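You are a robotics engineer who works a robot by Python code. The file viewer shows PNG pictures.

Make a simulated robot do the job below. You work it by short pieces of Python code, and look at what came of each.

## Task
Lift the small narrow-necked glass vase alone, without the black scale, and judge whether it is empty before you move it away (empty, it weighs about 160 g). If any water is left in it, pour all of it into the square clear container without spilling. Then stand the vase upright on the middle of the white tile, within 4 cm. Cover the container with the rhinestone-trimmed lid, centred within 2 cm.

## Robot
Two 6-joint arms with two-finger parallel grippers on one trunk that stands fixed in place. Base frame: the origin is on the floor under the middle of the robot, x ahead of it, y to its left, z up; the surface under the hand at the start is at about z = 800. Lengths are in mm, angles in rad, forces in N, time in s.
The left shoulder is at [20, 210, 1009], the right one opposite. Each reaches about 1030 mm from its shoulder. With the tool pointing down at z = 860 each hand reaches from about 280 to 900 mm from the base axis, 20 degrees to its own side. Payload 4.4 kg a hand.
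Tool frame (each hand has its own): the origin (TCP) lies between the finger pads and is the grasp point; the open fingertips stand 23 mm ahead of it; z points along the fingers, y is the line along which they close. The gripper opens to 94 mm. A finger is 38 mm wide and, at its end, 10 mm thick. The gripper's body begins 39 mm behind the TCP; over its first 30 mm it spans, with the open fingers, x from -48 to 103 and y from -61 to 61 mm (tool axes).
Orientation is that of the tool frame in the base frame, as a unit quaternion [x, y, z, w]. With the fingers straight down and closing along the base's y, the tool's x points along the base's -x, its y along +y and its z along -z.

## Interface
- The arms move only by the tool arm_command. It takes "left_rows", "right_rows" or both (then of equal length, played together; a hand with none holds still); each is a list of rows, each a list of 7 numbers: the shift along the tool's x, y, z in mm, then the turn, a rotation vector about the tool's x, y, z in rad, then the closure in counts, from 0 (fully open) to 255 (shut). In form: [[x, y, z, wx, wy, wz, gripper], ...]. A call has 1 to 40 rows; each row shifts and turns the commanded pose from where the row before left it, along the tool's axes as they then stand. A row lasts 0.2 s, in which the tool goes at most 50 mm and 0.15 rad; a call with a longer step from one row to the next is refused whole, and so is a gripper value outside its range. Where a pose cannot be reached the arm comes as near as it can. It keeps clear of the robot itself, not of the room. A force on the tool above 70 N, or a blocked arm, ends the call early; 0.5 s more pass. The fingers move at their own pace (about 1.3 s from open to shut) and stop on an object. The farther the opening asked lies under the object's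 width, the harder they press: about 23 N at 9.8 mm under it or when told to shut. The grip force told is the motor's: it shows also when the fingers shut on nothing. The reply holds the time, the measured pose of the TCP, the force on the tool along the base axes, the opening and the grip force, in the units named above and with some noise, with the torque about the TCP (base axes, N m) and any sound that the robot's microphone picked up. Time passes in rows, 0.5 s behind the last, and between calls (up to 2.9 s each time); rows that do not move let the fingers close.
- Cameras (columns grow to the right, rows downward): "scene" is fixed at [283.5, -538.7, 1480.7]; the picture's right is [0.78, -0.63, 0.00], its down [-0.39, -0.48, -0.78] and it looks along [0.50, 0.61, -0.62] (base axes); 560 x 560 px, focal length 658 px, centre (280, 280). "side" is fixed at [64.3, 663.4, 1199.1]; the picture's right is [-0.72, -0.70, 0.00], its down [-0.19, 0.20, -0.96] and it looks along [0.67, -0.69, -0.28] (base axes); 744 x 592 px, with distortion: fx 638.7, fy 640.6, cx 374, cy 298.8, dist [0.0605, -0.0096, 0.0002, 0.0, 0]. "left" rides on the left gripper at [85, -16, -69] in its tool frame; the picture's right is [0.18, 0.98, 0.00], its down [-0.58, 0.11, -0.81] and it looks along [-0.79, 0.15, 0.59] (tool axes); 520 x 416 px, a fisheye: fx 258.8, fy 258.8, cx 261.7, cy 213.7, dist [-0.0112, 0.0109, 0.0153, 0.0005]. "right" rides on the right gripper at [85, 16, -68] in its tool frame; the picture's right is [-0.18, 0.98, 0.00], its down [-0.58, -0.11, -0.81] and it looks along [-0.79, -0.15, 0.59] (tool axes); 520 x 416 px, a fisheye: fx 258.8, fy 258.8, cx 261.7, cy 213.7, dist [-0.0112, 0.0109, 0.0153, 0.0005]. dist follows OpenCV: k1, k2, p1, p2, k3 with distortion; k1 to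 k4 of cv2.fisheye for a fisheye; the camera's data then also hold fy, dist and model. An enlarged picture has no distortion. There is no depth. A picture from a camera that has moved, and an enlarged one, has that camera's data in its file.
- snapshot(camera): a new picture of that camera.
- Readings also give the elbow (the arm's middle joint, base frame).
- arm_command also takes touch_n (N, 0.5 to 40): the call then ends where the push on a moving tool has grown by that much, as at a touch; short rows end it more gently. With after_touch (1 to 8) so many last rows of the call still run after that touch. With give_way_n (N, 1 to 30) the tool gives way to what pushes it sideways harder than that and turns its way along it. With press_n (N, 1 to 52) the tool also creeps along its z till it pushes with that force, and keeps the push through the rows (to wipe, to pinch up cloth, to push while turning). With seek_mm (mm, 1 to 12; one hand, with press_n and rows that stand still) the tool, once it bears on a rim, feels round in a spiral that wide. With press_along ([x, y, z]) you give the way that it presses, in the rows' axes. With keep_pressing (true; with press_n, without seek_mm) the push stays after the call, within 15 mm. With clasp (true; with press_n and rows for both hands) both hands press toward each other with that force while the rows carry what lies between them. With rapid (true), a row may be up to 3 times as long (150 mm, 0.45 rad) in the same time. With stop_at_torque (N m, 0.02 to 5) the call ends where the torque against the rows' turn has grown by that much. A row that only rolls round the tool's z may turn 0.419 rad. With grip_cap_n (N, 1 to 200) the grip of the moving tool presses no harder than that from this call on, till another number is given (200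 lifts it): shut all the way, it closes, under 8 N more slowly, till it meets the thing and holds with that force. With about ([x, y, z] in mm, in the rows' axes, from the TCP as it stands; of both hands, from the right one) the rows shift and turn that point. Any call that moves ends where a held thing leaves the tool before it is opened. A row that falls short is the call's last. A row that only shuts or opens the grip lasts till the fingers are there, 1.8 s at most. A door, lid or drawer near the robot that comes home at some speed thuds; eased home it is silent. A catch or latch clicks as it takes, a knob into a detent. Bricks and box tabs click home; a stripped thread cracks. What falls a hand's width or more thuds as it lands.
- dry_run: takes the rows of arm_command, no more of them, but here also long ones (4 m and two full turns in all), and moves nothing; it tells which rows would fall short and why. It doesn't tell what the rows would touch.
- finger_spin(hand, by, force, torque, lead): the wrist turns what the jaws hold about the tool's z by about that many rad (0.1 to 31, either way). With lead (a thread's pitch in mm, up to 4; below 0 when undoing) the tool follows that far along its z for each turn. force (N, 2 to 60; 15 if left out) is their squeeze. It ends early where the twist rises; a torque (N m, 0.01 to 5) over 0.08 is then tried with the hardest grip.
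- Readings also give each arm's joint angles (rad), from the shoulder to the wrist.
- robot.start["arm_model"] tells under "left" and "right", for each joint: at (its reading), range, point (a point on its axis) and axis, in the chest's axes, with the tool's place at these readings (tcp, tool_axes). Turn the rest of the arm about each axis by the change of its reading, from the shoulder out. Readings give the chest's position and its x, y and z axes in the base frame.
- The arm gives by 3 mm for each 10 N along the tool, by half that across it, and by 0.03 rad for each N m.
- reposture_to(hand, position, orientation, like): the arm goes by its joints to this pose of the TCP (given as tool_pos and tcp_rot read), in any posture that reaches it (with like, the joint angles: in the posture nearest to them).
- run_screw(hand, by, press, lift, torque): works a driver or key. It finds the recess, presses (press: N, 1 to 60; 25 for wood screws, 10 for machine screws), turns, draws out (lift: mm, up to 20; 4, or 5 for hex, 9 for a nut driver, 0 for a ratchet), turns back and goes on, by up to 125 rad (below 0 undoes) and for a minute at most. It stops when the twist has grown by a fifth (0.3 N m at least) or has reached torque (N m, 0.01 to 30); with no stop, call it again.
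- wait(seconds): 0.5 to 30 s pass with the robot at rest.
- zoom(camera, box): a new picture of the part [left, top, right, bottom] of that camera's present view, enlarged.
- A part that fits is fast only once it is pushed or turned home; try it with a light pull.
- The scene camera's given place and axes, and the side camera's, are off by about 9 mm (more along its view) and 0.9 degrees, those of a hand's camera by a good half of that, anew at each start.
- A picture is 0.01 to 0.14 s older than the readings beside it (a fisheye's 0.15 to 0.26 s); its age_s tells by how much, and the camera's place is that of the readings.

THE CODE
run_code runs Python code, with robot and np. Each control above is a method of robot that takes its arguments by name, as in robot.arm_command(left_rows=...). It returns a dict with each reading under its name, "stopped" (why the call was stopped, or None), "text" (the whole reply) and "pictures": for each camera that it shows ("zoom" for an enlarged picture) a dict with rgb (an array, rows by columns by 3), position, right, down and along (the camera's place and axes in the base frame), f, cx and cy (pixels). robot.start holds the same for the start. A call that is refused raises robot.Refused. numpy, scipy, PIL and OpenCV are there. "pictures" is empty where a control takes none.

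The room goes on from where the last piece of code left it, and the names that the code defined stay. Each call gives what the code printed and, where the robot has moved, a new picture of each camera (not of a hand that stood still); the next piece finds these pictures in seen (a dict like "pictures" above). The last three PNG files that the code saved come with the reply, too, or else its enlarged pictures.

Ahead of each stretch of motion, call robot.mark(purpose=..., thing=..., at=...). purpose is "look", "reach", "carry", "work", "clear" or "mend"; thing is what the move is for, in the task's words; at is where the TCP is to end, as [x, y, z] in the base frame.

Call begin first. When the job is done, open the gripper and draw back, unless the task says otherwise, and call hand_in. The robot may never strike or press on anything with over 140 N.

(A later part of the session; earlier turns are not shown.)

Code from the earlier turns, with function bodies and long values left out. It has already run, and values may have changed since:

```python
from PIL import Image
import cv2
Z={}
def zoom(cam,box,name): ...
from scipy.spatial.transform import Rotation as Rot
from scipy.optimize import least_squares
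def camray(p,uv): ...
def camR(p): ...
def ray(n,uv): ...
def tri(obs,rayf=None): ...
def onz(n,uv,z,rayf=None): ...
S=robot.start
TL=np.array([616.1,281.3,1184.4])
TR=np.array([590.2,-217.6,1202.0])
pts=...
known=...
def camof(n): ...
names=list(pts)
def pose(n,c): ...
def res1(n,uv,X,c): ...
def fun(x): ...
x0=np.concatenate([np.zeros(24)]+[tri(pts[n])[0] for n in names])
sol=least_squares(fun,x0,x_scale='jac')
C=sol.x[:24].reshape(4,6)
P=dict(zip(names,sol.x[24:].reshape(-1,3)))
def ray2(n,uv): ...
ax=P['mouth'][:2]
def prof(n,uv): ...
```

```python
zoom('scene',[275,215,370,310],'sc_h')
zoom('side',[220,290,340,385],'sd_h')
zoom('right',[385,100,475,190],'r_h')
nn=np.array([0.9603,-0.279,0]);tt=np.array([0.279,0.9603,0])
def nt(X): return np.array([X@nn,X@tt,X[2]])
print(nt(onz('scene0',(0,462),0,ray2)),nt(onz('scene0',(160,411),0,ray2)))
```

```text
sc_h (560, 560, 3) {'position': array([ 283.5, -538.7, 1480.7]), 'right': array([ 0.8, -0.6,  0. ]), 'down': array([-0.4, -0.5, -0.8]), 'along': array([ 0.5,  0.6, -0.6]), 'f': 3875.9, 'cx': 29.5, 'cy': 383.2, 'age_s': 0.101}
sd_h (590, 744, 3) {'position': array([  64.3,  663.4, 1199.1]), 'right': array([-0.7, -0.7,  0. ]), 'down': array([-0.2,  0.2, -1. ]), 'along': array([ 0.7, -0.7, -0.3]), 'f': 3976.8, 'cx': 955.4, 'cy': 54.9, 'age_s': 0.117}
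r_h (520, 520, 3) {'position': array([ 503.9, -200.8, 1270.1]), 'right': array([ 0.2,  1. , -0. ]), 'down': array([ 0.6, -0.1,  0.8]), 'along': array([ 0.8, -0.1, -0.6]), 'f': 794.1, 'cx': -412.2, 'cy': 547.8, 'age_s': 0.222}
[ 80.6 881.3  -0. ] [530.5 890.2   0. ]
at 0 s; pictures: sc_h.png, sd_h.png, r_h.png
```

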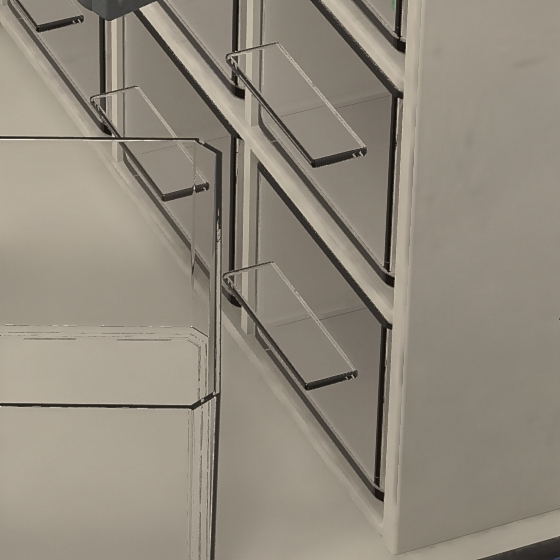

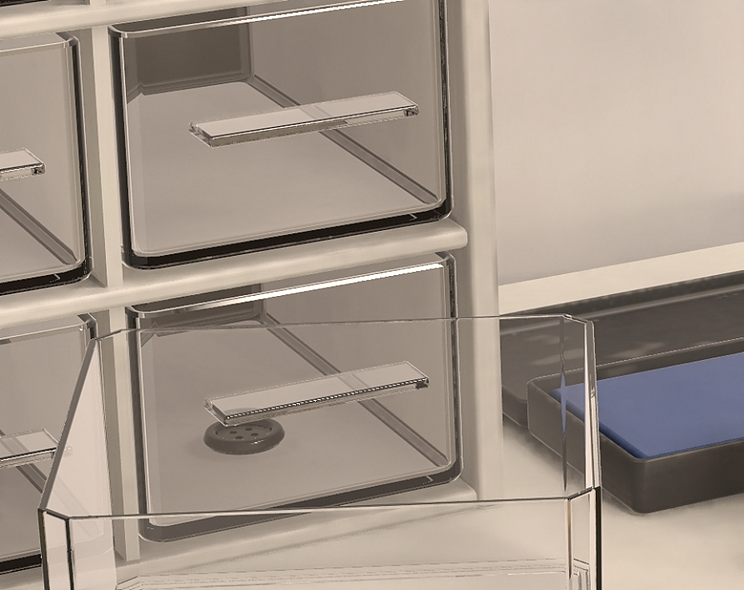

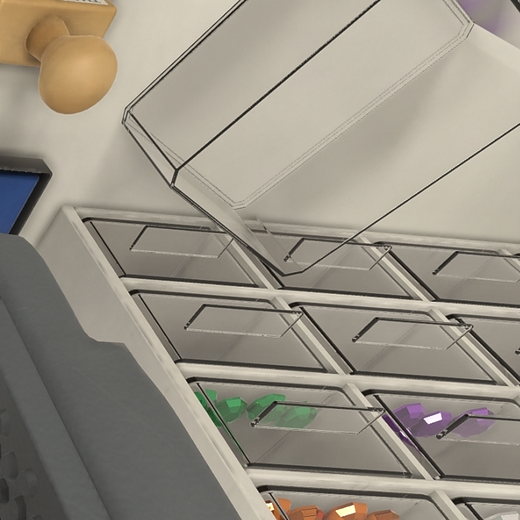

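```python
def T(o): 
    X,e=tri(o,ray2);return X,nt(X),e
print('row2 front right',T([('sc_h',(312,161)),('sd_h',(418,103)),('r_h',(204,305))]))
print('row2 front left',T([('sc_h',(226,53)),('sd_h',(208,137)),('r_h',(301,310))]))
print('row2 back left',T([('sc_h',(276,42)),('sd_h',(191,124))]))
print('row1 front right',T([('sc_h',(306,384)),('sd_h',(427,376)),('r_h',(146,226))]))
print('row1 front left',T([('sc_h',(224,274)),('sd_h',(223,416)),('r_h',(234,233))]))
print('row2 col2 front right',T([('sd_h',(44,161)),('r_h',(379,318))]))
print('b3a',T([('sc_h',(198,139)),('sd_h',(93,339)),('r_h',(304,272))]))
print('b3b',T([('sc_h',(221,150)),('sd_h',(130,330)),('r_h',(283,275))]))
print('b4a',T([('sc_h',(218,396)),('sd_h',(566,314))]))
print('b4b',T([('sc_h',(193,408)),('sd_h',(593,322))]))
def proj(n,X):
    o,R=pose(n,C);v=(np.atleast_2d(X)-o)@R;p=Z[n]
    return np.stack([p['f']*v[:,0]/v[:,2]+p['cx'],p['f']*v[:,1]/v[:,2]+p['cy']],1)
def octa(cx,cy,yaw,w,ch,z):
    h=w/2;q=np.array([[h,h-ch],[h-ch,h],[-h+ch,h],[-h,h-ch],[-h,-h+ch],[-h+ch,-h],[h-ch,-h],[h,-h+ch]])
    c,s=np.cos(np.radians(yaw)),np.sin(np.radians(yaw));q=q@np.array([[c,s],[-s,c]])+[cx,cy]
    return np.c_[q,np.full(8,z)]
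def fitocta(obs,x0):
    def f(x):
        r=[]
        for n,lev,uv in obs:
            q=proj(n,octa(*x[:5],x[5+lev]))-uv;r+=list(q[np.argmin((q**2).sum(1))])
        return np.array(r)
    s=least_squares(f,x0);return s.x,np.abs(s.fun).max()
bo=[('sd_box',1,(110,306)),('sd_box',1,(135,315)),('sd_box',1,(570,298)),('sd_box',1,(597,287)),('sd_box',1,(590,145)),('sd_box',1,(566,138)),('sd_box',1,(160,158)),('sd_box',0,(131,548)),('sd_box',0,(157,558)),('sd_box',0,(572,539)),('sd_box',0,(599,525)),
('sc_box',1,(79,284)),('sc_box',1,(97,296)),('sc_box',1,(434,299)),('sc_box',1,(454,289)),('sc_box',1,(455,94)),('sc_box',1,(437,86)),('sc_box',1,(132,84)),('sc_box',1,(110,93)),('sc_box',0,(94,438)),('sc_box',0,(111,450))]
print('box',fitocta(bo,[771,133,49.3,122,7,801,870]))
lo=[('sd_lid',0,(393,451)),('sd_lid',0,(442,441)),('sd_lid',0,(686,245)),('sd_lid',0,(59,373)),('sd_lid',0,(373,166)),('sd_lid',1,(391,409)),('sd_lid',1,(439,400)),('sd_lid',1,(684,208)),('sd_lid',1,(52,333)),
('sc_lid',0,(319,422)),('sc_lid',0,(352,416)),('sc_lid',0,(520,254)),('sc_lid',0,(54,336)),('sc_lid',0,(260,160)),('sc_lid',1,(315,393)),('sc_lid',1,(349,387)),('sc_lid',1,(519,226)),('sc_lid',1,(49,308))]
print('lid',fitocta(lo,[760,342,23.5,128,7,801,813]))
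```

```text
row2 front right (array([823.1,  63.9, 918.7]), array([772.6, 291. , 918.7]), array([0.3, 0.8, 0.5]))
row2 front left (array([838.5, 116.9, 917.8]), array([772.6, 346.2, 917.8]), array([0.4, 1.1, 1.5]))
row2 back left (array([852.6, 112.5, 918.1]), array([787.4, 345.9, 918.1]), array([0., 0.]))
row1 front right (array([823.4,  64. , 845.6]), array([772.9, 291.2, 845.6]), array([0.2, 0.7, 0.5]))
row1 front left (array([838.9, 116.5, 844.9]), array([773.1, 346. , 844.9]), array([0.2, 0.8, 0.7]))
row2 col2 front right (array([849.2, 157.5, 919.2]), array([771.6, 388.2, 919.2]), array([0.2, 0.2]))
b3a (array([852.2, 145.3, 870.3]), array([777.9, 377.3, 870.3]), array([0.9, 0.3, 1.2]))
b3b (array([852.1, 135. , 870.7]), array([780.6, 367.3, 870.7]), array([0.7, 1. , 0.6]))
b4a (array([782.3,  52. , 869.6]), array([736.8, 268.2, 869.6]), array([0.5, 0.5]))
b4b (array([773.3,  51.4, 870. ]), array([728.2, 265.1, 870. ]), array([0., 0.]))
box (array([771.3, 133.3,  49.6, 122.1,   6.7, 802.4, 869.9]), np.float64(4.868068282350123))
lid (array([760.4, 342.3,  23.5, 129.5,   8.5, 800.4, 812.5]), np.float64(2.153461220424788))
at 0 s; pictures: none, as the robot has not moved
```

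```python
AM=robot.start['arm_model'];CH=np.array(robot.start['chest position'])
def fk(h,q,links=False):
    m=AM[h];R=np.eye(3);p=np.zeros(3);L=[]
    for i in range(7):
        a=np.array(m['axis'][i]);c=np.array(m['point'][i]);L.append(R@c+p+CH)
        if i==2: continue
        Ri=Rot.from_rotvec(a/np.linalg.norm(a)*(q[i]-m['at'][i])).as_matrix()
        p=p+R@(c-Ri@c);R=R@Ri
    X=R@np.array(m['tcp'])+p+CH;RR=R@np.array(m['tool_axes']).T
    return (X,RR,L) if links else (X,RR)
IDX=[0,1,3,4,5,6]
def ik(h,X,R,q0):
    def f(v):
        q=np.zeros(7);q[IDX]=v;x,r=fk(h,q)
        return np.r_[(x-X)/200,Rot.from_matrix(r@R.T).as_rotvec(),1e-4*(v-np.array(q0)[IDX])]
    s=least_squares(f,np.array(q0)[IDX]);q=np.zeros(7);q[IDX]=s.x
    return q,np.linalg.norm(s.fun[:6])
def Rz(d):return Rot.from_euler('z',d,degrees=True).as_matrix()
def Ry(d):return Rot.from_euler('y',d,degrees=True).as_matrix()
def Rx(d):return Rot.from_euler('x',d,degrees=True).as_matrix()
RD=np.diag([-1.,1,-1])
def Rtool(az,al): return Rz(az)@Ry(-al)@RD
VASE=np.array([816.8,-221.8,819.])
for az in [-30,-15,0,15,30,45]:
    R=Rtool(az,73)
    for q0 in ([-.3,.6,0,1.5,0,-.6,0],):
        q,e=ik('right',VASE+[0,0,111],R,q0);print(az,np.degrees(q),round(e,4))
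print('tile')
for az in [-30,-15,0,15,30,45]:
    q,e=ik('right',np.array([614.5,-163.7,918]),Rtool(az,73),[-.3,.6,0,1.5,0,-.6,0]);print(az,np.degrees(q),round(e,4))
print('box')
for az in [-30,-15,0,15,30,45]:
    q,e=ik('right',np.array([760,150,1000]),Rtool(az,73),[-.6,.6,0,1.2,0,-.6,0]);print(az,np.degrees(q),round(e,4),fk('right',q,True)[2][3])
```

```text
-30 [ -8.7  55.6   0.   80.9  55.6 -54.1 -52.2] 0.0
-15 [ -6.9  52.7   0.   87.6  38.5 -45.1 -43.6] 0.0
0 [ -4.3  50.6   0.   93.1  16.  -38.7 -30.7] 0.0
15 [ -0.7  49.5   0.   97.1 -11.9 -36.  -13.8] 0.0
30 [  4.2  49.4   0.   98.2 -42.9 -37.    4.7] 0.0
45 [  9.5  51.    0.   94.3 -73.6 -41.7  23. ] 0.0
tile
-30 [-18.8  48.3   0.  116.2  54.8 -74.4 -30. ] 0.0
-15 [-16.6  45.8   0.  123.   38.3 -70.1 -26.8] 0.0
0 [-13.   43.4   0.  128.4  20.  -66.3 -23.8] 0.0
15 [ -7.9  41.1   0.  131.8  -0.2 -61.8 -20.8] 0.0
30 [ -2.   39.5   0.  132.9 -22.4 -56.9 -16.1] 0.0
45 [  4.1  38.9   0.  131.4 -47.1 -52.7  -8.1] 0.0
box
-30 [-36.7  69.    0.   57.   83.4 -70.3 -71.4] 0.0 [ 382.    -0.8 1222.6]
-15 [-35.9  64.    0.   67.5  74.5 -57.3 -67. ] 0.0 [ 375.3  -26.  1254.5]
0 [-34.5  60.2   0.   75.4  62.1 -45.  -60.9] 0.0 [ 371.3  -50.3 1276.5]
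15 [-32.8  57.5   0.   81.6  44.  -34.2 -50. ] 0.0 [ 369.9  -72.2 1290. ]
30 [-30.7  55.8   0.   87.4  15.3 -27.8 -29.4] 0.0 [ 372.4  -91.9 1295.8]
45 [-26.9  55.    0.   92.5 -21.3 -28.2  -3.2] 0.0 [ 382.9 -117.8 1292.2]
at 0 s; pictures: none, as the robot has not moved
```

```python
def boxpts(x,y,z,step=6):
    g=[np.linspace(a,b,max(2,int(abs(b-a)/step)+1)) for a,b in (x,y,z)]
    G=np.stack(np.meshgrid(*g,indexing='ij'),-1)
    m=np.zeros(G.shape[:3],bool);m[[0,-1]]=1;m[:,[0,-1]]=1;m[:,:,[0,-1]]=1
    return G[m]
def cylpts(r,z0,z1):
    a=np.linspace(0,2*np.pi,36,endpoint=False)
    return np.array([[r*np.cos(t),r*np.sin(t),z] for z in np.linspace(z0,z1,max(2,int(abs(z1-z0)/8)+1)) for t in a])
def handparts(h,op):
    o=op/2;s=1 if h=='right' else -1
    cr=np.array([[-0.18*s,0.98,0],[-0.58,-0.11*s,-0.81],[-0.79,-0.15*s,0.59]])
    return dict(
     finger=np.vstack([boxpts((-19,19),(k*o,k*(o+10)),(23,3),4) for k in(1,-1)]+[boxpts((-19,19),(k*o,k*(o+14)),(3,-52),4) for k in(1,-1)]),
     body=np.vstack([boxpts((-25,25),(-50,50),(-39,-60)),boxpts((-28,28),(-50,50),(-60,-95))]),
     back=boxpts((-48,-25),(-22,22),(-42,-80)),
     wrist=np.vstack([cylpts(44,-95,-150),cylpts(58,-150,-230)]),
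     cam=np.vstack([boxpts((-15,15),(-15,15),(-28,1))@cr+[85,16*s,-68],boxpts((35,100),(0,20*s),(-85,-115))]))
VP=[(0,34.5),(10,34.7),(24,34.2),(39,33.3),(48,31),(56,26),(64,21),(72,16),(80,11.2),(89,9.4),(100,9),(111,8.8),(122,8.7),(134,8.6),(142,10.5),(149,12.4)]
aa=np.linspace(0,2*np.pi,36,endpoint=False)
VPTS=np.array([[r*np.cos(t),r*np.sin(t),z] for z,r in VP for t in aa])
def sdbox(Pp,c,yaw,half):
    q=np.abs((Pp-c)@Rz(yaw))-half
    return np.linalg.norm(np.maximum(q,0),axis=1)+np.minimum(q.max(1),0)
def ntp(n,t,z): return n*nn+t*tt+[0,0,z]
BOX=np.array([771.3,133.3,870.]);BYAW=49.6;LID=np.array([760.4,342.3,801.]);LYAW=23.5
ENV={'counter':[(ntp(742,280,400),-16.2,[210,395,401])],
'cab':[(ntp(870,463,949),-16.2,[83,198,148])],
'handles':[(ntp(780,318.5+97*i,844+73.3*j),-16.2,[7.5,27.5,2]) for i in range(4) for j in range(4)],
'wall':[(ntp(1002,0,1000),-16.2,[50,2000,1000])],
'scale':[(np.array([797,-219,812]),-16.4,[108,83,11])],
'tile':[(np.array([614.5,-163.7,804]),-16,[74,99.5,3.3])],
'stamp':[(np.array([719,-7,841]),-20,[17,30,40])],
'box':[(BOX-[0,0,34.5]+Rz(BYAW+90*k)@[59.7,0,0],BYAW+90*k,[1.4,61,34.5]) for k in range(4)],
'lid':[(LID+[0,0,7],LYAW,[64.8,64.8,7])]}
def clear(parts,skip=()):
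    out=[]
    for pn,Pp in parts.items():
        for en,bs in ENV.items():
            if en in skip or (pn,en) in skip: continue
            out.append((round(float(min(sdbox(Pp,c,y,np.array(hh)).min() for c,y,hh in bs)),1),pn,en))
    return sorted(out)[:3]
def place(parts,X,R): return {k:v@R.T+X for k,v in parts.items()}
AL=73;RG=Rtool(0,AL);XG=VASE+[0,0,110]
XP=XG-75*RG[:,2]
qs=np.array(S['right_joint angles']);qp,e=ik('right',XP,RG,[-.1,.8,0,1.6,.2,-.7,-.5]);print(np.degrees(qp),e,XP)
HR=handparts('right',94)
for s in np.linspace(0,1,11):
    X,R=fk('right',qs+s*(qp-qs));print(X,clear(place(HR,X,R)))
print(clear(place(HR,XG,RG)))
```

```text
[ -5.6  43.5   0.  107.3  15.7 -45.6 -28.8] 2.7692642802958106e-09 [ 745.1 -221.8  950.9]
[ 590.6 -218.6 1201.3] [(265.7, 'wrist', 'wall'), (271.6, 'back', 'wall'), (283.0, 'body', 'wall')]
[ 619.6 -195.7 1164. ] [(252.6, 'back', 'wall'), (254.2, 'wrist', 'wall'), (262.7, 'body', 'wall')]
[ 646.4 -175.8 1130.5] [(226.1, 'finger', 'cab'), (235.7, 'back', 'wall'), (238.7, 'finger', 'wall')]
[ 671.1 -160.4 1100.6] [(196.4, 'finger', 'cab'), (215.4, 'finger', 'handles'), (215.5, 'finger', 'wall')]
[ 693.5 -150.4 1073.7] [(173.9, 'finger', 'cab'), (191.6, 'finger', 'stamp'), (191.8, 'finger', 'handles')]
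[ 713.4 -146.8 1049.4] [(158.1, 'finger', 'cab'), (164.6, 'finger', 'stamp'), (173.2, 'finger', 'wall')]
[ 729.9 -149.9 1027.1] [(141.1, 'finger', 'stamp'), (150.5, 'finger', 'cab'), (155.2, 'finger', 'wall')]
[ 742.2 -159.7 1006.2] [(124.1, 'finger', 'stamp'), (140.7, 'finger', 'wall'), (142.4, 'finger', 'scale')]
[ 749.5 -175.6  986.6] [(111.9, 'cam', 'tile'), (114.1, 'cam', 'scale'), (116.5, 'finger', 'stamp')]
[ 750.7 -196.8  968.1] [(79.9, 'cam', 'tile'), (81.5, 'cam', 'scale'), (86.2, 'cam', 'counter')]
[ 745.1 -221.8  950.9] [(51.4, 'cam', 'tile'), (54.0, 'cam', 'scale'), (57.7, 'cam', 'counter')]
[(13.8, 'cam', 'scale'), (35.8, 'cam', 'counter'), (44.6, 'cam', 'tile')]
at 0 s; pictures: none, as the robot has not moved
```

```python
AL=72;RG=Rtool(0,AL);XG=VASE+[0,0,110];XP=XG-85*RG[:,2]
qp,e=ik('right',XP,RG,qp)
robot.mark(purpose='reach',thing='glass vase',at=XG.tolist())
r=robot.reposture_to(hand='right',position=XP.tolist(),orientation=Rot.from_matrix(RG).as_quat().tolist(),like=qp.tolist())
print(r['text'])
```

```text
t: 4.0
left_tool_pos: [616.4, 281.7, 1184.3]
left_tcp_rot: [0.0, 1.0, 0.0, 0.001]
left_force: [-0.6, -0.6, -0.4]
left_ft_torque: [0.0, -0.02, -0.01]
left_opening: 94.3
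left_grip_force: 0.0
left_joint angles: [-0.201, 0.407, 0.0, 1.492, -0.353, 1.33, 0.3]
left_elbow: [239.2, 308.2, 1414.2]
right_tool_pos: [736.1, -222.4, 956.2]
right_tcp_rot: [-0.001, 0.81, 0.0, 0.586]
right_force: [-0.4, -0.7, -0.3]
right_ft_torque: [0.01, -0.01, 0.01]
right_opening: 94.4
right_grip_force: 0.1
right_joint angles: [-0.103, 0.735, 0.0, 1.894, 0.297, -0.777, -0.518]
right_elbow: [361.7, -285.5, 1324.0]
chest position: [0.2, -0.1, 1008.7]
chest axes: [[1.0, 0.0, 0.0], [0.0, 1.0, 0.0], [0.0, 0.0, 1.0]]
at 4 s; pictures: scene, right, side
```

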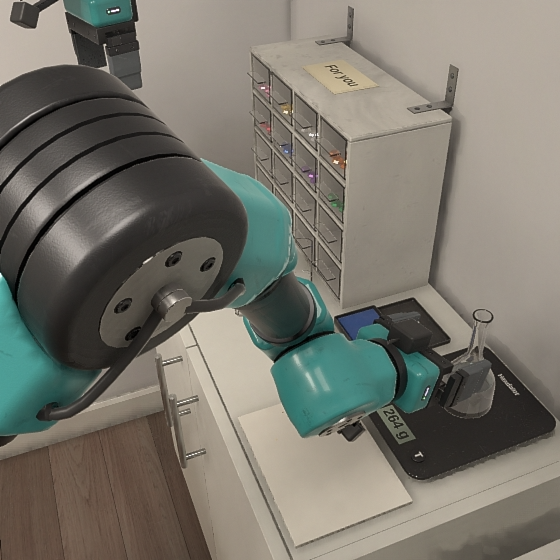

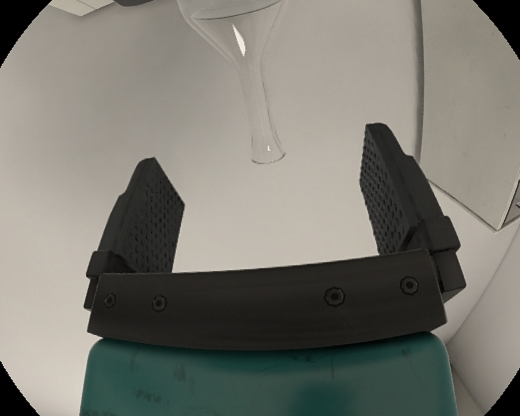

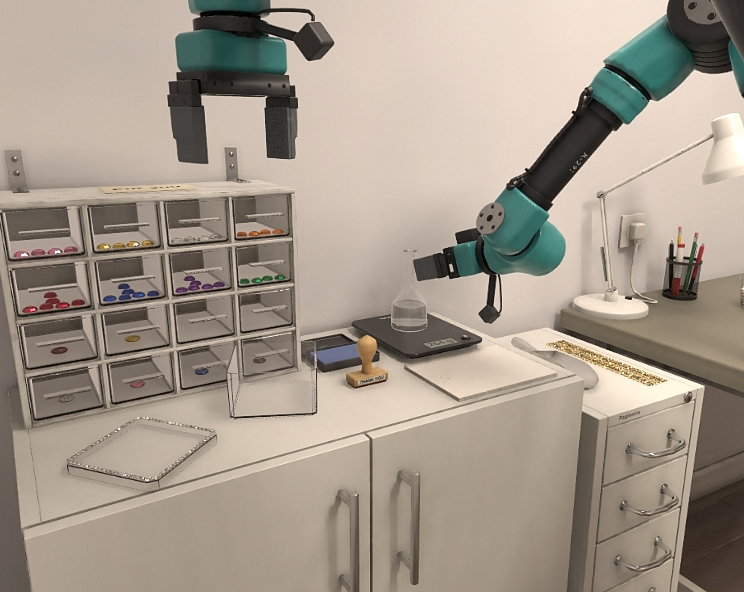

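```python
import io,contextlib
def zq(cam,box,name):
    with contextlib.redirect_stdout(io.StringIO()): return zoom(cam,box,name)
cur=r
def st(h,r=None):
    r=r or cur
    return np.array(r[h+'_tool_pos'],float),Rot.from_quat(r[h+'_tcp_rot']).as_matrix()
zq('right',[180,10,350,180],'r_v2');zq('side',[380,170,590,340],'sd_w');zq('scene',[260,280,510,470],'sc_w')
# hand camera correction in tool frame
R0=RD
HC={'right':(R0.T@C[3,:3],R0.T@C[3,3:]),'left':(R0.T@C[2,:3],R0.T@C[2,3:])}
def hpose(n,h,r=None):
    X,R=st(h,r);p=Z[n]
    return np.array(p['position'])+R@HC[h][0],Rot.from_rotvec(R@HC[h][1]).as_matrix()@camR(p)
def hproj(n,h,Pp,r=None):
    o,R=hpose(n,h,r);v=(np.atleast_2d(Pp)-o)@R;p=Z[n]
    return np.stack([p['f']*v[:,0]/v[:,2]+p['cx'],p['f']*v[:,1]/v[:,2]+p['cy']],1)
def overlay(n,uvs,out=None,col=(255,0,0)):
    im=Z[n]['rgb'].copy()
    for u in uvs:
        if np.all(np.abs(u)<5000): cv2.circle(im,(int(round(u[0])),int(round(u[1]))),0,col,-1)
    Image.fromarray(im).save((out or n)+'.png')
overlay('r_v2',hproj('r_v2','right',VPTS+VASE))
X,R=st('right');HP=np.vstack(list(place(HR,X,R).values()))
overlay('sd_w',proj('sd_w',HP));overlay('sc_w',proj('sc_w',HP))
```

```text
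at 4 s; pictures: r_v2.png, sd_w.png, sc_w.png
```

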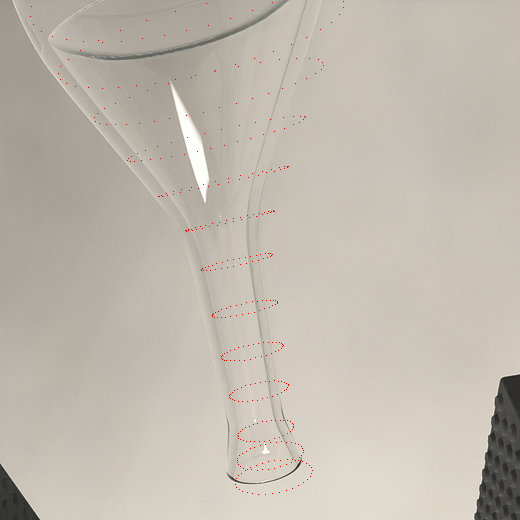

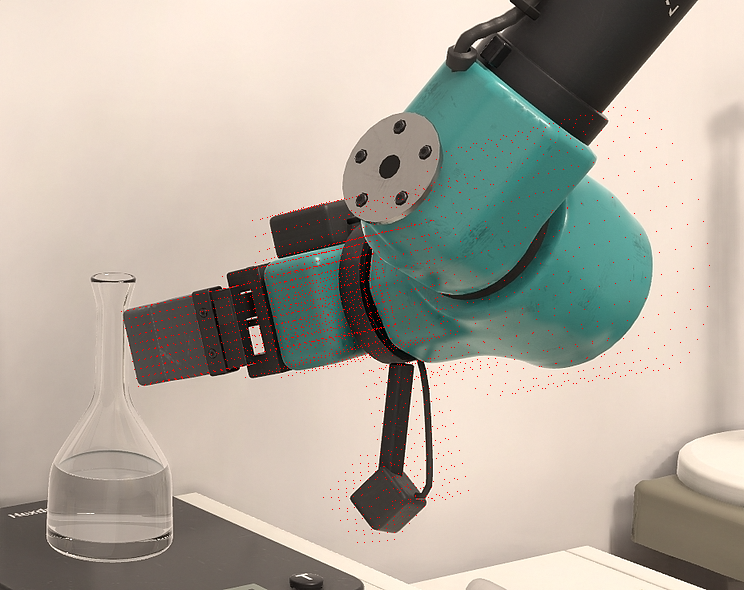

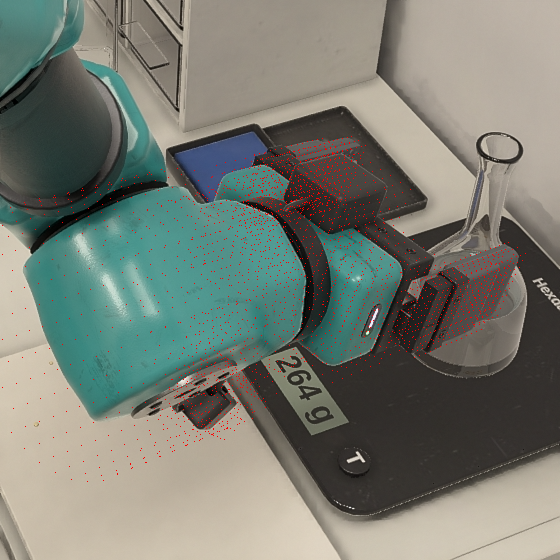

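```python
zq('right',[120,140,210,230],'r_f1');zq('right',[330,110,420,200],'r_f2')
zq('left',[105,110,195,200],'l_f1');zq('left',[305,140,395,230],'l_f2')
def bright(a,g=0.6): return (255*(a/255.)**g).astype(np.uint8)
Image.fromarray(bright(np.hstack([Z['r_f1']['rgb'],Z['r_f2']['rgb']]))).save('rf.png')
Image.fromarray(bright(np.hstack([Z['l_f1']['rgb'],Z['l_f2']['rgb']]))).save('lf.png')
for h,n1,n2 in [('right','r_f1','r_f2'),('left','l_f1','l_f2')]:
    X,R=st(h)
    print(hproj(n1,h,np.array([[19,-47.2,23],[-19,-47.2,23]])@R.T+X),hproj(n2,h,np.array([[19,47.2,23],[-19,47.2,23]])@R.T+X))
```

```text
[[232.1 161. ]
 [406.2 400. ]] [[173.6 176.8]
 [126.5 449.8]]
[[331.9 159.9]
 [381.6 428.5]] [[287.2 125.6]
 [127.2 371.4]]
at 4 s; pictures: l_f2.png, rf.png, lf.png
```

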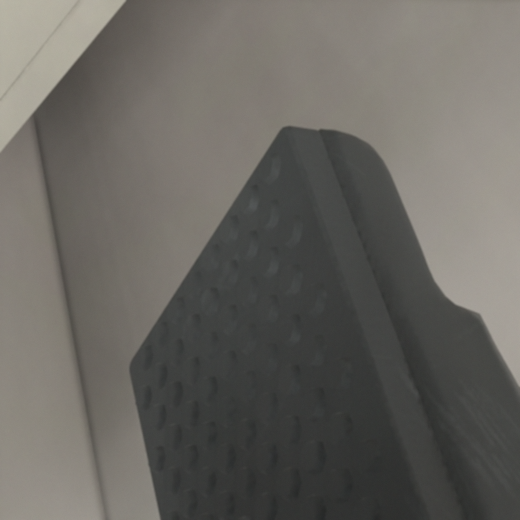

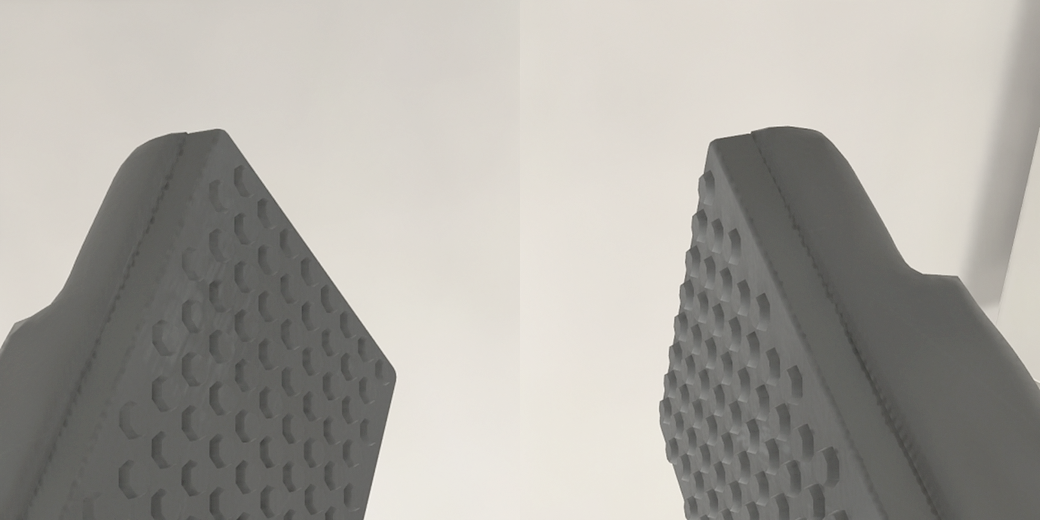

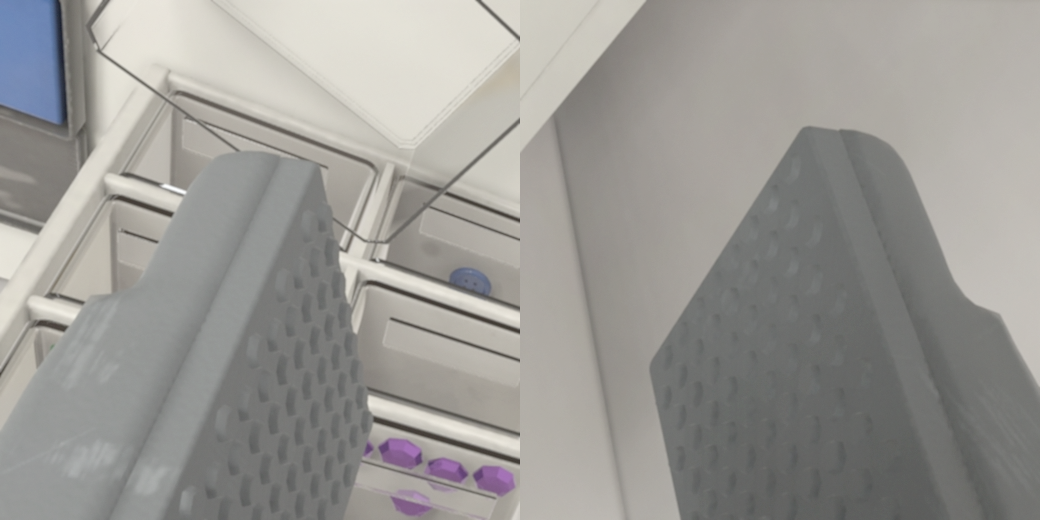

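```python
TP={}   # tool rotation for each hand picture
for n in Z:
    if camof(n)>=2: TP[n]=RD
Xr,Rr=st('right');Xl,Rl=st('left')
for n in ['r_v2','r_f1','r_f2']: TP[n]=Rr
def pose(n,c):
    p=Z[n];k=camof(n);R=TP[n] if k>=2 else np.eye(3)
    return np.array(p['position'])+R@c[k,:3],Rot.from_rotvec(R@c[k,3:]).as_matrix()@camR(p)
def zq(cam,box,name):
    with contextlib.redirect_stdout(io.StringIO()): p=zoom(cam,box,name)
    if cam in('left','right'): TP[name]=st(cam)[1]
    return p
known2=[('r_f1',(225,127),Xr+Rr@[19,-47.8,23]),('r_f1',(398,372),Xr+Rr@[-19,-47.8,23]),('r_f2',(190,139),Xr+Rr@[19,47.8,23]),
('l_f1',(321,163),Xl+Rl@[19,-47.8,23]),('l_f2',(285,125),Xl+Rl@[19,47.8,23]),('l_f2',(128,368),Xl+Rl@[-19,47.8,23])]
pts['mouth']=pts['mouth'][:3]+[('r_v2',(264,466))]
def fun2(x):
    c=x[:24].reshape(4,6)
    return np.r_[fun(x),np.concatenate([res1(n,uv,X,c)/0.004 for n,uv,X in known2])]
x0=sol.x.copy();x0[12:24]=0
sol=least_squares(fun2,x0,x_scale='jac',loss='soft_l1')
C=sol.x[:24].reshape(4,6);P=dict(zip(names,sol.x[24:].reshape(-1,3)))
print(sol.cost,C[:,:3],np.degrees(C[:,3:]))
print(P['mouth'],tri(pts['mouth'],ray2),P['lc2'],P['t1'])
print('box',fitocta(bo,[771,133,49.3,122,7,801,870]));print('lid',fitocta(lo,[760,342,23.5,128,7,801,813]))
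w0=robot.wait(seconds=3);print(w0['right_force'],w0['right_ft_torque']);print(w0['text'])
```

```text
40.73029859959202 [[-15.1  -9.9   9.6]
 [ -3.7   2.6   4.1]
 [  1.8   3.   -0.6]
 [ -4.4   0.    2.3]] [[ 0.9  0.5  1.3]
 [-0.3 -0.2 -0.6]
 [ 0.1 -0.1  0.2]
 [ 0.3  0.2  0.7]]
[ 818.2 -224.8  967.8] (array([ 818.5, -224.4,  967.7]), array([0.1, 0.5, 0.5, 0.8])) [ 738.2 -170.3  817.8] [571.3 -49.3 805.9]
box (array([773.3, 132.1,  49.6, 122.6,   6.7, 801. , 868.8]), np.float64(5.020549715744551))
lid (array([762.8, 341.8,  23.4, 130.1,   8.6, 798.7, 810.9]), np.float64(2.3648925014571205))
[-0.9, -0.4, 0.1] [-0.01, 0.01, 0.02]
t: 7.0
left_tool_pos: [616.4, 281.7, 1184.3]
left_tcp_rot: [0.0, 1.0, 0.0, 0.001]
left_force: [0.3, -0.9, 0.3]
left_mean force: [0.04, 0.01, -0.01]
left_ft_torque: [0.0, 0.04, -0.04]
left_opening: 94.3
left_grip_force: 0.0
left_joint angles: [-0.201, 0.407, 0.0, 1.492, -0.353, 1.33, 0.3]
left_elbow: [239.2, 308.2, 1414.2]
right_tool_pos: [736.2, -222.2, 956.2]
right_tcp_rot: [-0.001, 0.81, 0.001, 0.586]
right_force: [-0.9, -0.4, 0.1]
right_mean force: [0.05, 0.15, 0.08]
right_ft_torque: [-0.01, 0.01, 0.02]
right_opening: 94.4
right_grip_force: 0.2
right_joint angles: [-0.103, 0.735, 0.0, 1.894, 0.297, -0.775, -0.518]
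right_elbow: [361.7, -285.5, 1324.0]
chest position: [0.2, -0.1, 1008.7]
chest axes: [[1.0, 0.0, 0.0], [0.0, 1.0, 0.0], [0.0, 0.0, 1.0]]
at 7 s; pictures: scene, side
```

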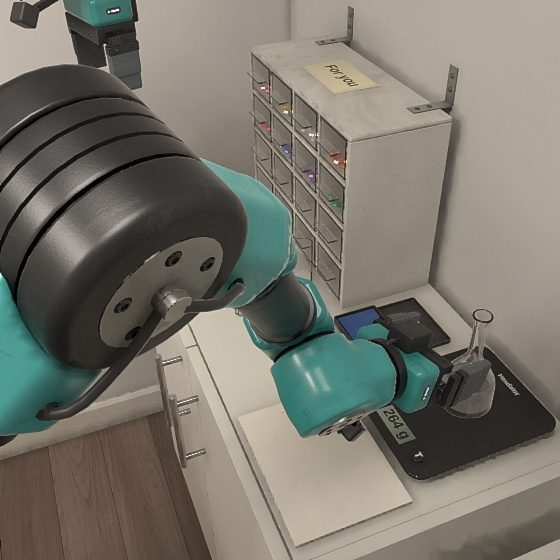

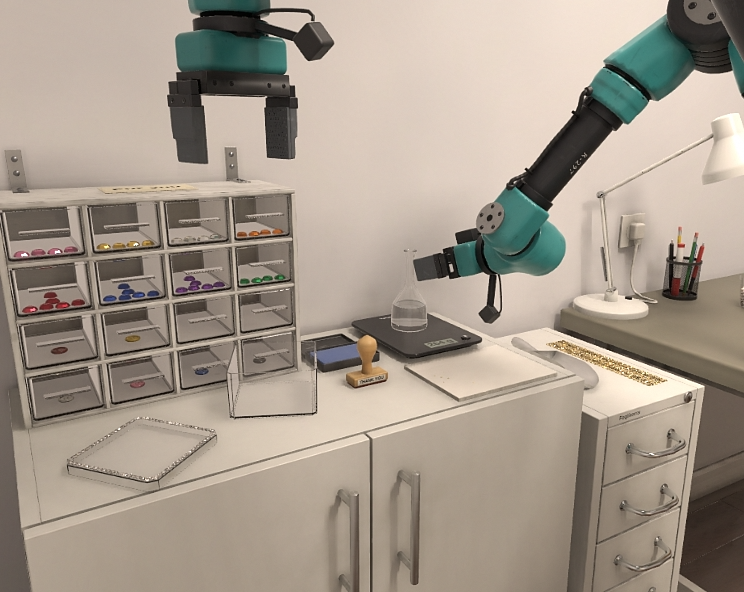

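```python
cur=w0
VASE=np.array([818.4,-224.6,818.3]);BOX=np.array([773.,132.3,869.3]);LID=np.array([762.5,341.8,800.])
ENV['box']=[(BOX-[0,0,34.5]+Rz(BYAW+90*k)@[59.9,0,0],BYAW+90*k,[1.4,61.3,34.5]) for k in range(4)]
def torows(X,R,poses,g):
    rows=[];g=np.broadcast_to(g,(len(poses),))
    for (X2,R2),gi in zip(poses,g):
        rows.append([*map(float,R.T@(X2-X)),*map(float,Rot.from_matrix(R.T@R2).as_rotvec()),float(gi)]);X,R=X2,R2
    return rows
def ease(s): return s*s*(3-2*s)
def slerp(Ra,Rb,s): return Ra@Rot.from_rotvec(s*Rot.from_matrix(Ra.T@Rb).as_rotvec()).as_matrix()
def line(Xa,Ra,Xb,Rb,n): return [(Xa+(Xb-Xa)*ease(s),slerp(Ra,Rb,ease(s))) for s in np.arange(1,n+1)/n]
def show(r,hs=('right',)):
    print('t',r['t'],'stopped',r['stopped'])
    for l in r['text'].split('\n'):
        if any(l.startswith(h) for h in hs) and 'elbow' not in l or not l.startswith(('left','right','chest','t:')): print(l)
def go(hs=('right',),**k):
    global cur
    cur=robot.arm_command(**k);show(cur,hs);return cur
XG=np.array([818.4,-224.6,929.5])-5*RG[:,2]
X,R=st('right')
robot.mark(purpose='reach',thing='glass vase',at=XG.tolist())
go(right_rows=torows(X,R,line(X,R,XG,RG,7),np.linspace(40,160,7)))
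zq('side',[365,225,485,345],'sd_g');zq('right',[170,60,370,260],'r_g');zq('scene',[410,290,540,420],'sc_g')
```

```text
t 8.6 stopped None
right_tool_pos: [813.6, -223.7, 930.3]
right_tcp_rot: [-0.001, 0.808, 0.001, 0.59]
right_force: [0.0, 0.2, -0.1]
right_ft_torque: [-0.02, -0.01, 0.04]
right_opening: 35.2
right_grip_force: 0.0
right_joint angles: [-0.073, 0.876, 0.0, 1.632, 0.284, -0.661, -0.541]
right joints allow a turn about the tool's z of: [3.491, -2.443]
at 9 s; pictures: scene, right, side, sd_g.png, r_g.png, sc_g.png
```

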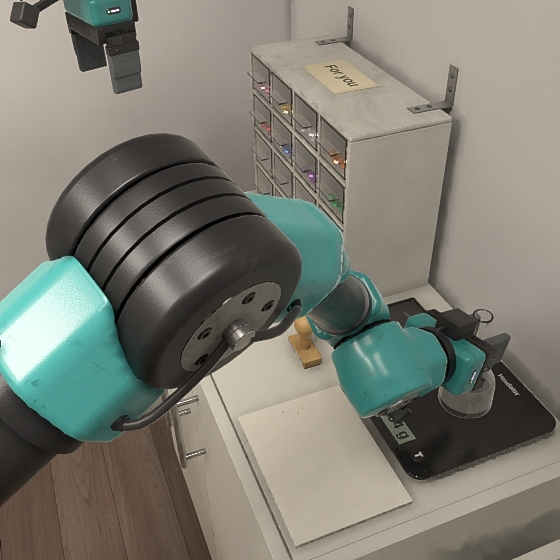

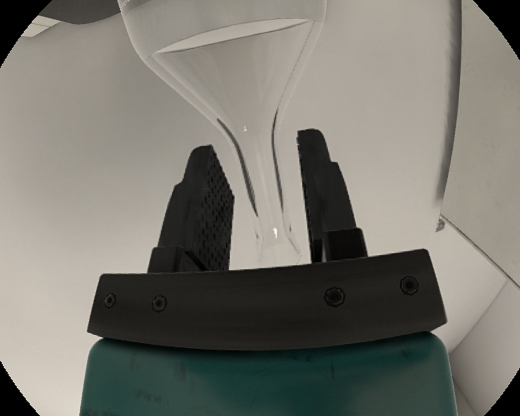

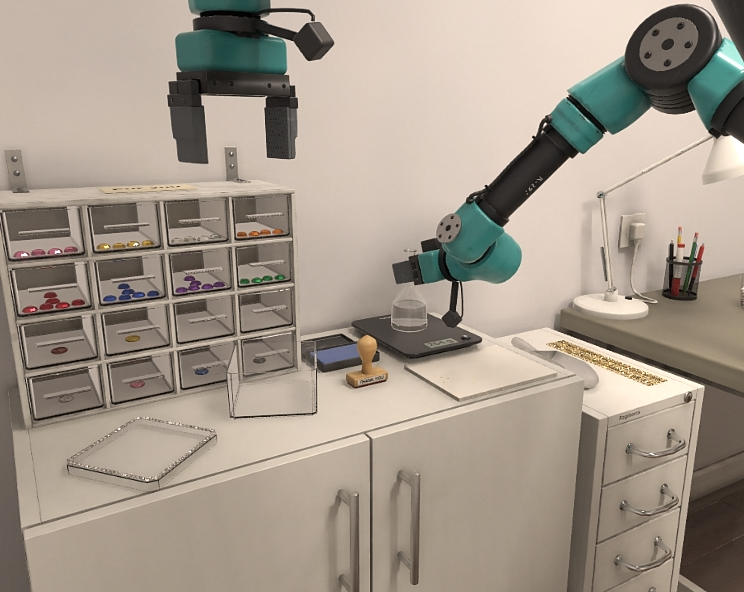

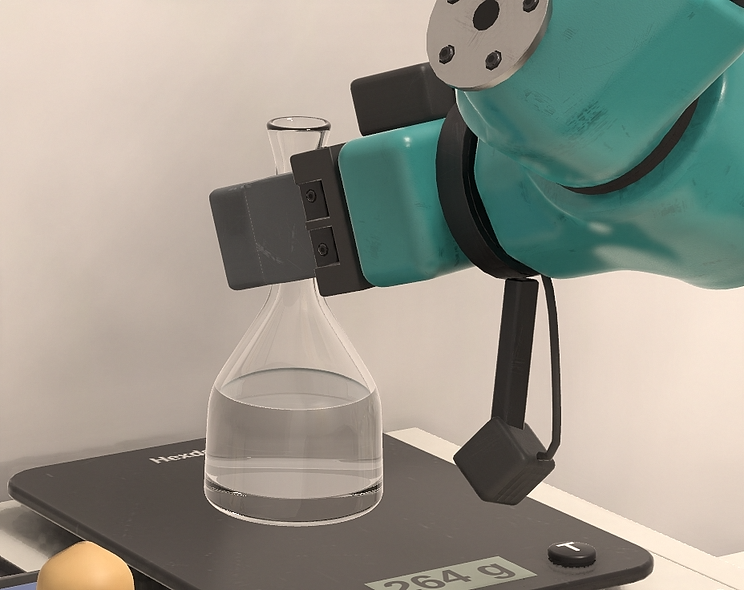

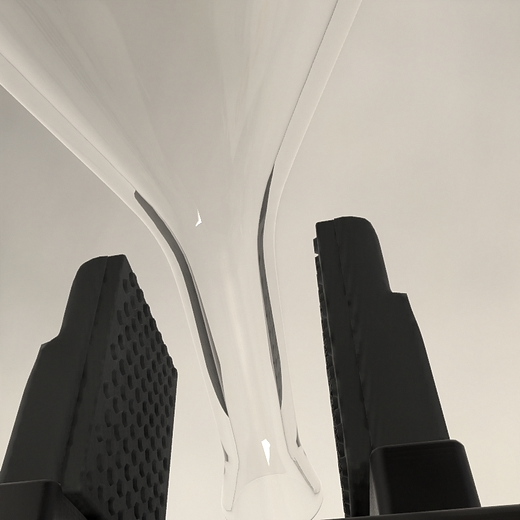

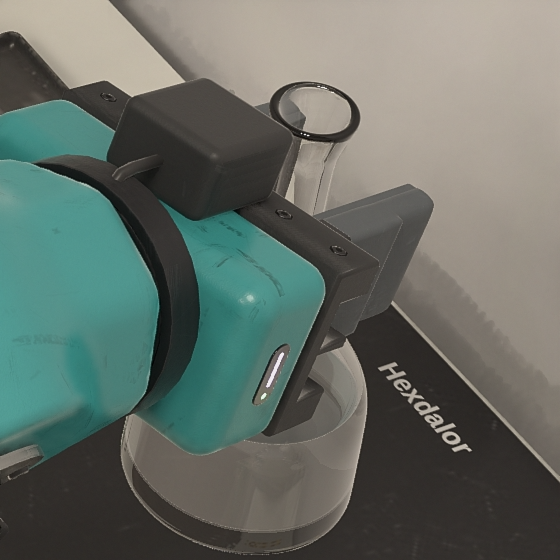

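```python
go(right_rows=[[0,0,0,0,0,0,255]])
XGm,RGm=st('right')
robot.mark(purpose='carry',thing='glass vase',at=(XGm+[0,0,35]).tolist())
go(right_rows=torows(XGm,RGm,line(XGm,RGm,XGm+[0,0,35],RGm,6),255))
cur=robot.wait(seconds=3);show(cur)
zq('side',[355,205,495,360],'sd_g')
```

```text
t 9.4 stopped None
right_tool_pos: [813.4, -223.4, 930.5]
right_tcp_rot: [0.0, 0.808, 0.0, 0.589]
right_force: [0.1, 0.4, 0.5]
right_mean force: [-0.02, 0.63, 0.41]
right_ft_torque: [0.03, -0.02, 0.02]
right_opening: 17.6
right_grip_force: 22.5
right_joint angles: [-0.073, 0.876, 0.0, 1.632, 0.284, -0.661, -0.539]
right joints allow a turn about the tool's z of: [3.491, -2.443]
t 11.0 stopped None
right_tool_pos: [814.7, -224.4, 965.8]
right_tcp_rot: [0.0, 0.808, 0.0, 0.589]
right_force: [0.4, 0.1, -2.1]
right_ft_torque: [-0.02, 0.0, -0.01]
right_opening: 17.4
right_grip_force: 22.5
right_joint angles: [-0.091, 0.822, 0.0, 1.625, 0.337, -0.607, -0.59]
right joints allow a turn about the tool's z of: [3.491, -2.443]
t 14.0 stopped None
right_tool_pos: [814.8, -224.5, 966.0]
right_tcp_rot: [0.0, 0.808, 0.0, 0.589]
right_force: [-0.6, -0.1, -2.5]
right_mean force: [-0.11, -0.04, -2.58]
right_ft_torque: [0.01, 0.02, -0.01]
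right_opening: 17.4
right_grip_force: 22.3
right_joint angles: [-0.089, 0.822, 0.0, 1.623, 0.337, -0.606, -0.59]
at 14 s; pictures: scene, right, side, sd_g.png
```

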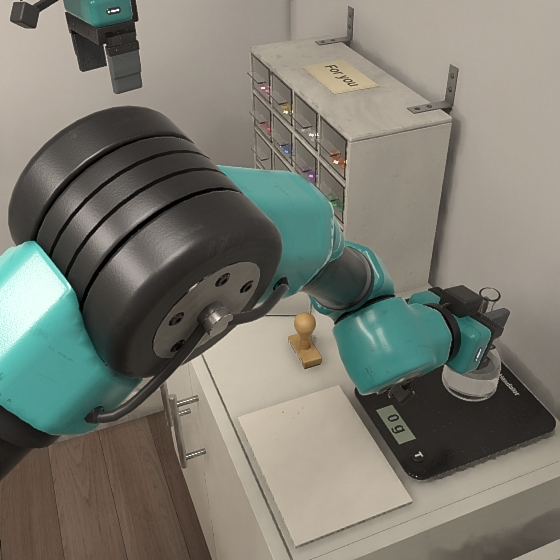

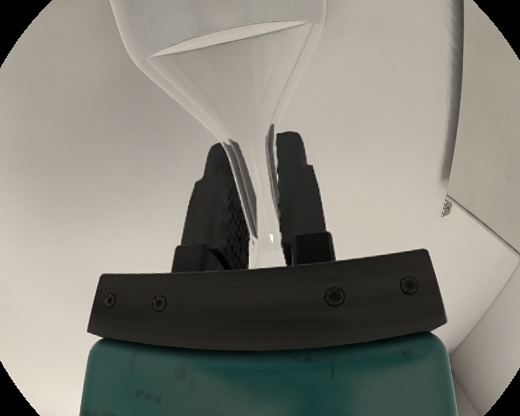

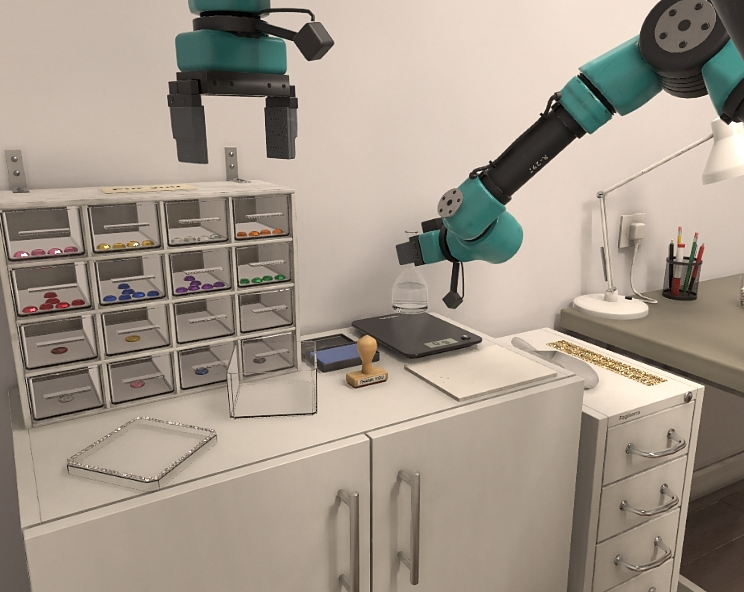

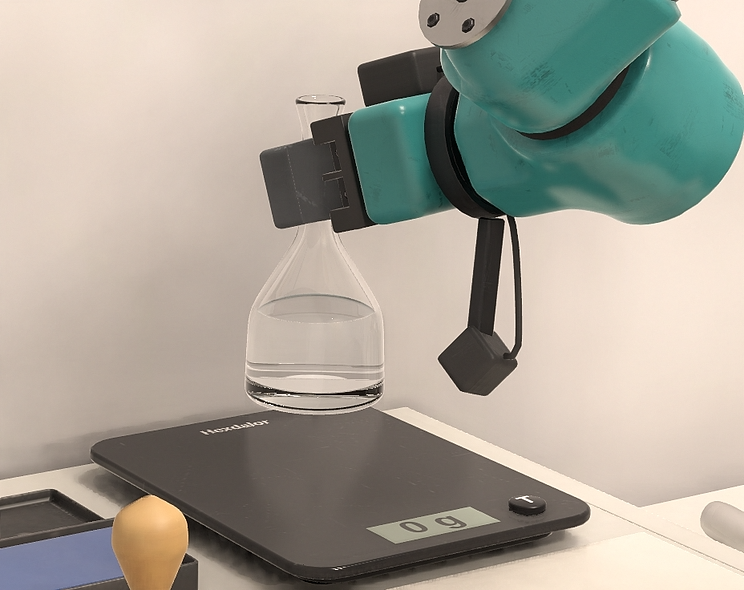

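```python
a_t=RGm.T@[0,0,1.];a_t[1]=0;a_t/=np.linalg.norm(a_t)
b_t=RGm.T@(VASE-XGm);b_t[1]=0
Rv_t=np.stack([np.cross([0,1,0],a_t),[0,1,0],a_t],1)
V_t=VPTS@Rv_t.T+b_t; m_t=b_t+149.5*a_t
print(a_t*100,b_t,m_t)
def handparts2(h,op):
    d=handparts(h,op);d['back']=boxpts((-56,-25),(-19,19),(-54,-94));d['wrist']=np.vstack([cylpts(42,-95,-140),cylpts(50,-140,-222)]);return d
HV=handparts2('right',17.5);HV['vase']=V_t
def armparts(h,q):
    m=AM[h];R=np.eye(3)
    for i in range(5):
        if i==2: continue
        a=np.array(m['axis'][i]);R=R@Rot.from_rotvec(a/np.linalg.norm(a)*(q[i]-m['at'][i])).as_matrix()
    X,RR,L=fk(h,q,True);a6=R@m['axis'][5];a6=a6*(1 if h=='right' else -1)
    fa=L[4]-L[5];fa/=np.linalg.norm(fa);B=np.stack([fa,np.cross(a6,fa),a6],1)
    B2=np.stack([np.cross(a6,fa),a6,fa],1)
    return dict(j6=np.vstack([cylpts(50,-58,70),cylpts(38,70,112)])@B.T+L[5],fore=cylpts(48,40,330)@B2.T+L[5])
def pourR(th,psi,beta):
    t,p,b=np.radians([th,psi,beta]);m=np.array([np.sin(t)*np.cos(p),np.sin(t)*np.sin(p),np.cos(t)])
    c=(a_t[2]+np.cos(t)*np.sin(b))/(np.sin(t)*np.cos(b));a=p+np.arccos(np.clip(c,-1,1))
    z=np.array([np.cos(b)*np.cos(a),np.cos(b)*np.sin(a),-np.sin(b)])
    x=(m-a_t[2]*z)/a_t[0];return np.stack([x,np.cross(z,x),z],1)
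def lipoff(R):
    m=R@a_t;d=np.array([0,0,-1.])+m[2]*m;d/=np.linalg.norm(d);return R@m_t+11*d
PSI=275.
ed=np.array([np.cos(np.radians(PSI)),np.sin(np.radians(PSI)),0])
def pourpose(th):
    R=pourR(th,PSI,np.interp(th,[0,60,100,142],[18,20,20,8]))
    lip=BOX+ed*np.interp(th,[60,100,140],[-24,-24,-16])+[0,0,np.interp(th,[40,55,70,80,100,140],[75,52,38,34,33,28])]
    return lip-lipoff(R),R
q=np.array([-.55,.95,0,1.5,.3,-.5,0.3])
for th in [40,50,55,60,70,80,90,100,110,120,130,140]:
    X,R=pourpose(th);q,e=ik('right',X,R,q)
    pp=place(HV,X,R);pp.update(armparts('right',q))
    print(th,X,np.degrees(np.arctan2(R[1,2],R[0,2])).round(),np.degrees(q),clear(pp))
# held volume against tilt
zz=np.arange(9,149.5,1.);g=np.arange(-33,33.1,1.);G=np.stack(np.meshgrid(g,g,zz,indexing='ij'),-1).reshape(-1,3)
G=G[np.hypot(G[:,0],G[:,1])<np.interp(G[:,2],*zip(*VP))-2.3];print(len(G)/1000,(G[:,2]<45).sum()/1000)
for th in range(65,130,5):
    t=np.radians(th);hh=-G[:,0]*np.sin(t)+G[:,2]*np.cos(t)
    zs=np.arange(45,150.);sill=-(np.interp(zs,*zip(*VP))-2.3)*np.sin(t)+zs*np.cos(t)
    print(th,(hh<sill.max())[G[:,2]<zs[sill.argmax()]].sum()/1000,end='; ')
```

```text
[-95.2   0.  -30.6] [105.3   0.   39.1] [-37.    0.   -6.7]
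40 [763.1 188.7 923.3] 10.0 [-34.   67.    0.   74.   51.7 -38.4 -11.1] [(-1.0, 'vase', 'box'), (13.7, 'vase', 'counter'), (16.9, 'vase', 'lid')]
50 [762.9 191.9 914.2] 12.0 [-33.8  67.6   0.   74.4  48.8 -37.1   1.5] [(-0.9, 'vase', 'box'), (7.2, 'vase', 'lid'), (11.4, 'body', 'box')]
55 [762.8 193.1 909.8] 13.0 [-33.7  67.8   0.   74.7  47.2 -36.4   8. ] [(2.1, 'vase', 'box'), (3.6, 'vase', 'lid'), (9.0, 'body', 'box')]
60 [762.7 194.  908.5] 15.0 [-33.5  67.7   0.   75.   45.7 -35.5  14.3] [(4.9, 'vase', 'box'), (6.6, 'vase', 'lid'), (8.0, 'finger', 'box')]
70 [762.7 194.9 906.1] 17.0 [-33.2  67.6   0.   76.   41.3 -34.1  28. ] [(6.4, 'body', 'box'), (7.2, 'finger', 'box'), (10.9, 'vase', 'box')]
80 [762.8 194.6 909.2] 20.0 [-32.9  66.9   0.   77.3  36.4 -32.3  42. ] [(7.3, 'body', 'box'), (13.1, 'finger', 'box'), (20.2, 'vase', 'box')]
90 [763.  193.  915.6] 24.0 [-32.4  65.8   0.   78.9  30.4 -30.4  57. ] [(10.9, 'body', 'box'), (21.3, 'finger', 'box'), (32.1, 'vase', 'box')]
100 [763.4 190.1 921.7] 28.0 [-31.8  64.7   0.   80.9  22.1 -28.6  74.1] [(13.8, 'body', 'box'), (25.5, 'finger', 'box'), (42.4, 'back', 'box')]
110 [764.  184.2 926.2] 32.0 [-30.7  64.1   0.   84.4  10.1 -31.9  93.4] [(15.0, 'body', 'box'), (29.0, 'finger', 'box'), (35.7, 'back', 'box')]
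120 [764.7 177.3 930.1] 36.0 [-29.2  63.5   0.   87.3  -0.7 -35.6 111.1] [(17.4, 'body', 'box'), (29.5, 'back', 'box'), (33.0, 'finger', 'box')]
130 [765.5 169.6 933. ] 40.0 [-27.2  63.1   0.   89.8 -11.5 -39.5 128. ] [(20.8, 'body', 'box'), (23.6, 'back', 'box'), (37.5, 'finger', 'box')]
140 [766.6 161.  935. ] 46.0 [-24.4  63.    0.   91.6 -24.4 -43.5 145.8] [(18.4, 'back', 'box'), (25.2, 'body', 'box'), (28.4, 'j6', 'stamp')]
172.081 112.9
65 167.97; 70 166.815; 75 150.193; 80 121.051; 85 89.313; 90 56.877; 95 39.511; 100 25.273; 105 14.277; 110 6.245; 115 2.03; 120 0.177; 125 0.0;
at 14 s; pictures: none, as the robot has not moved
```

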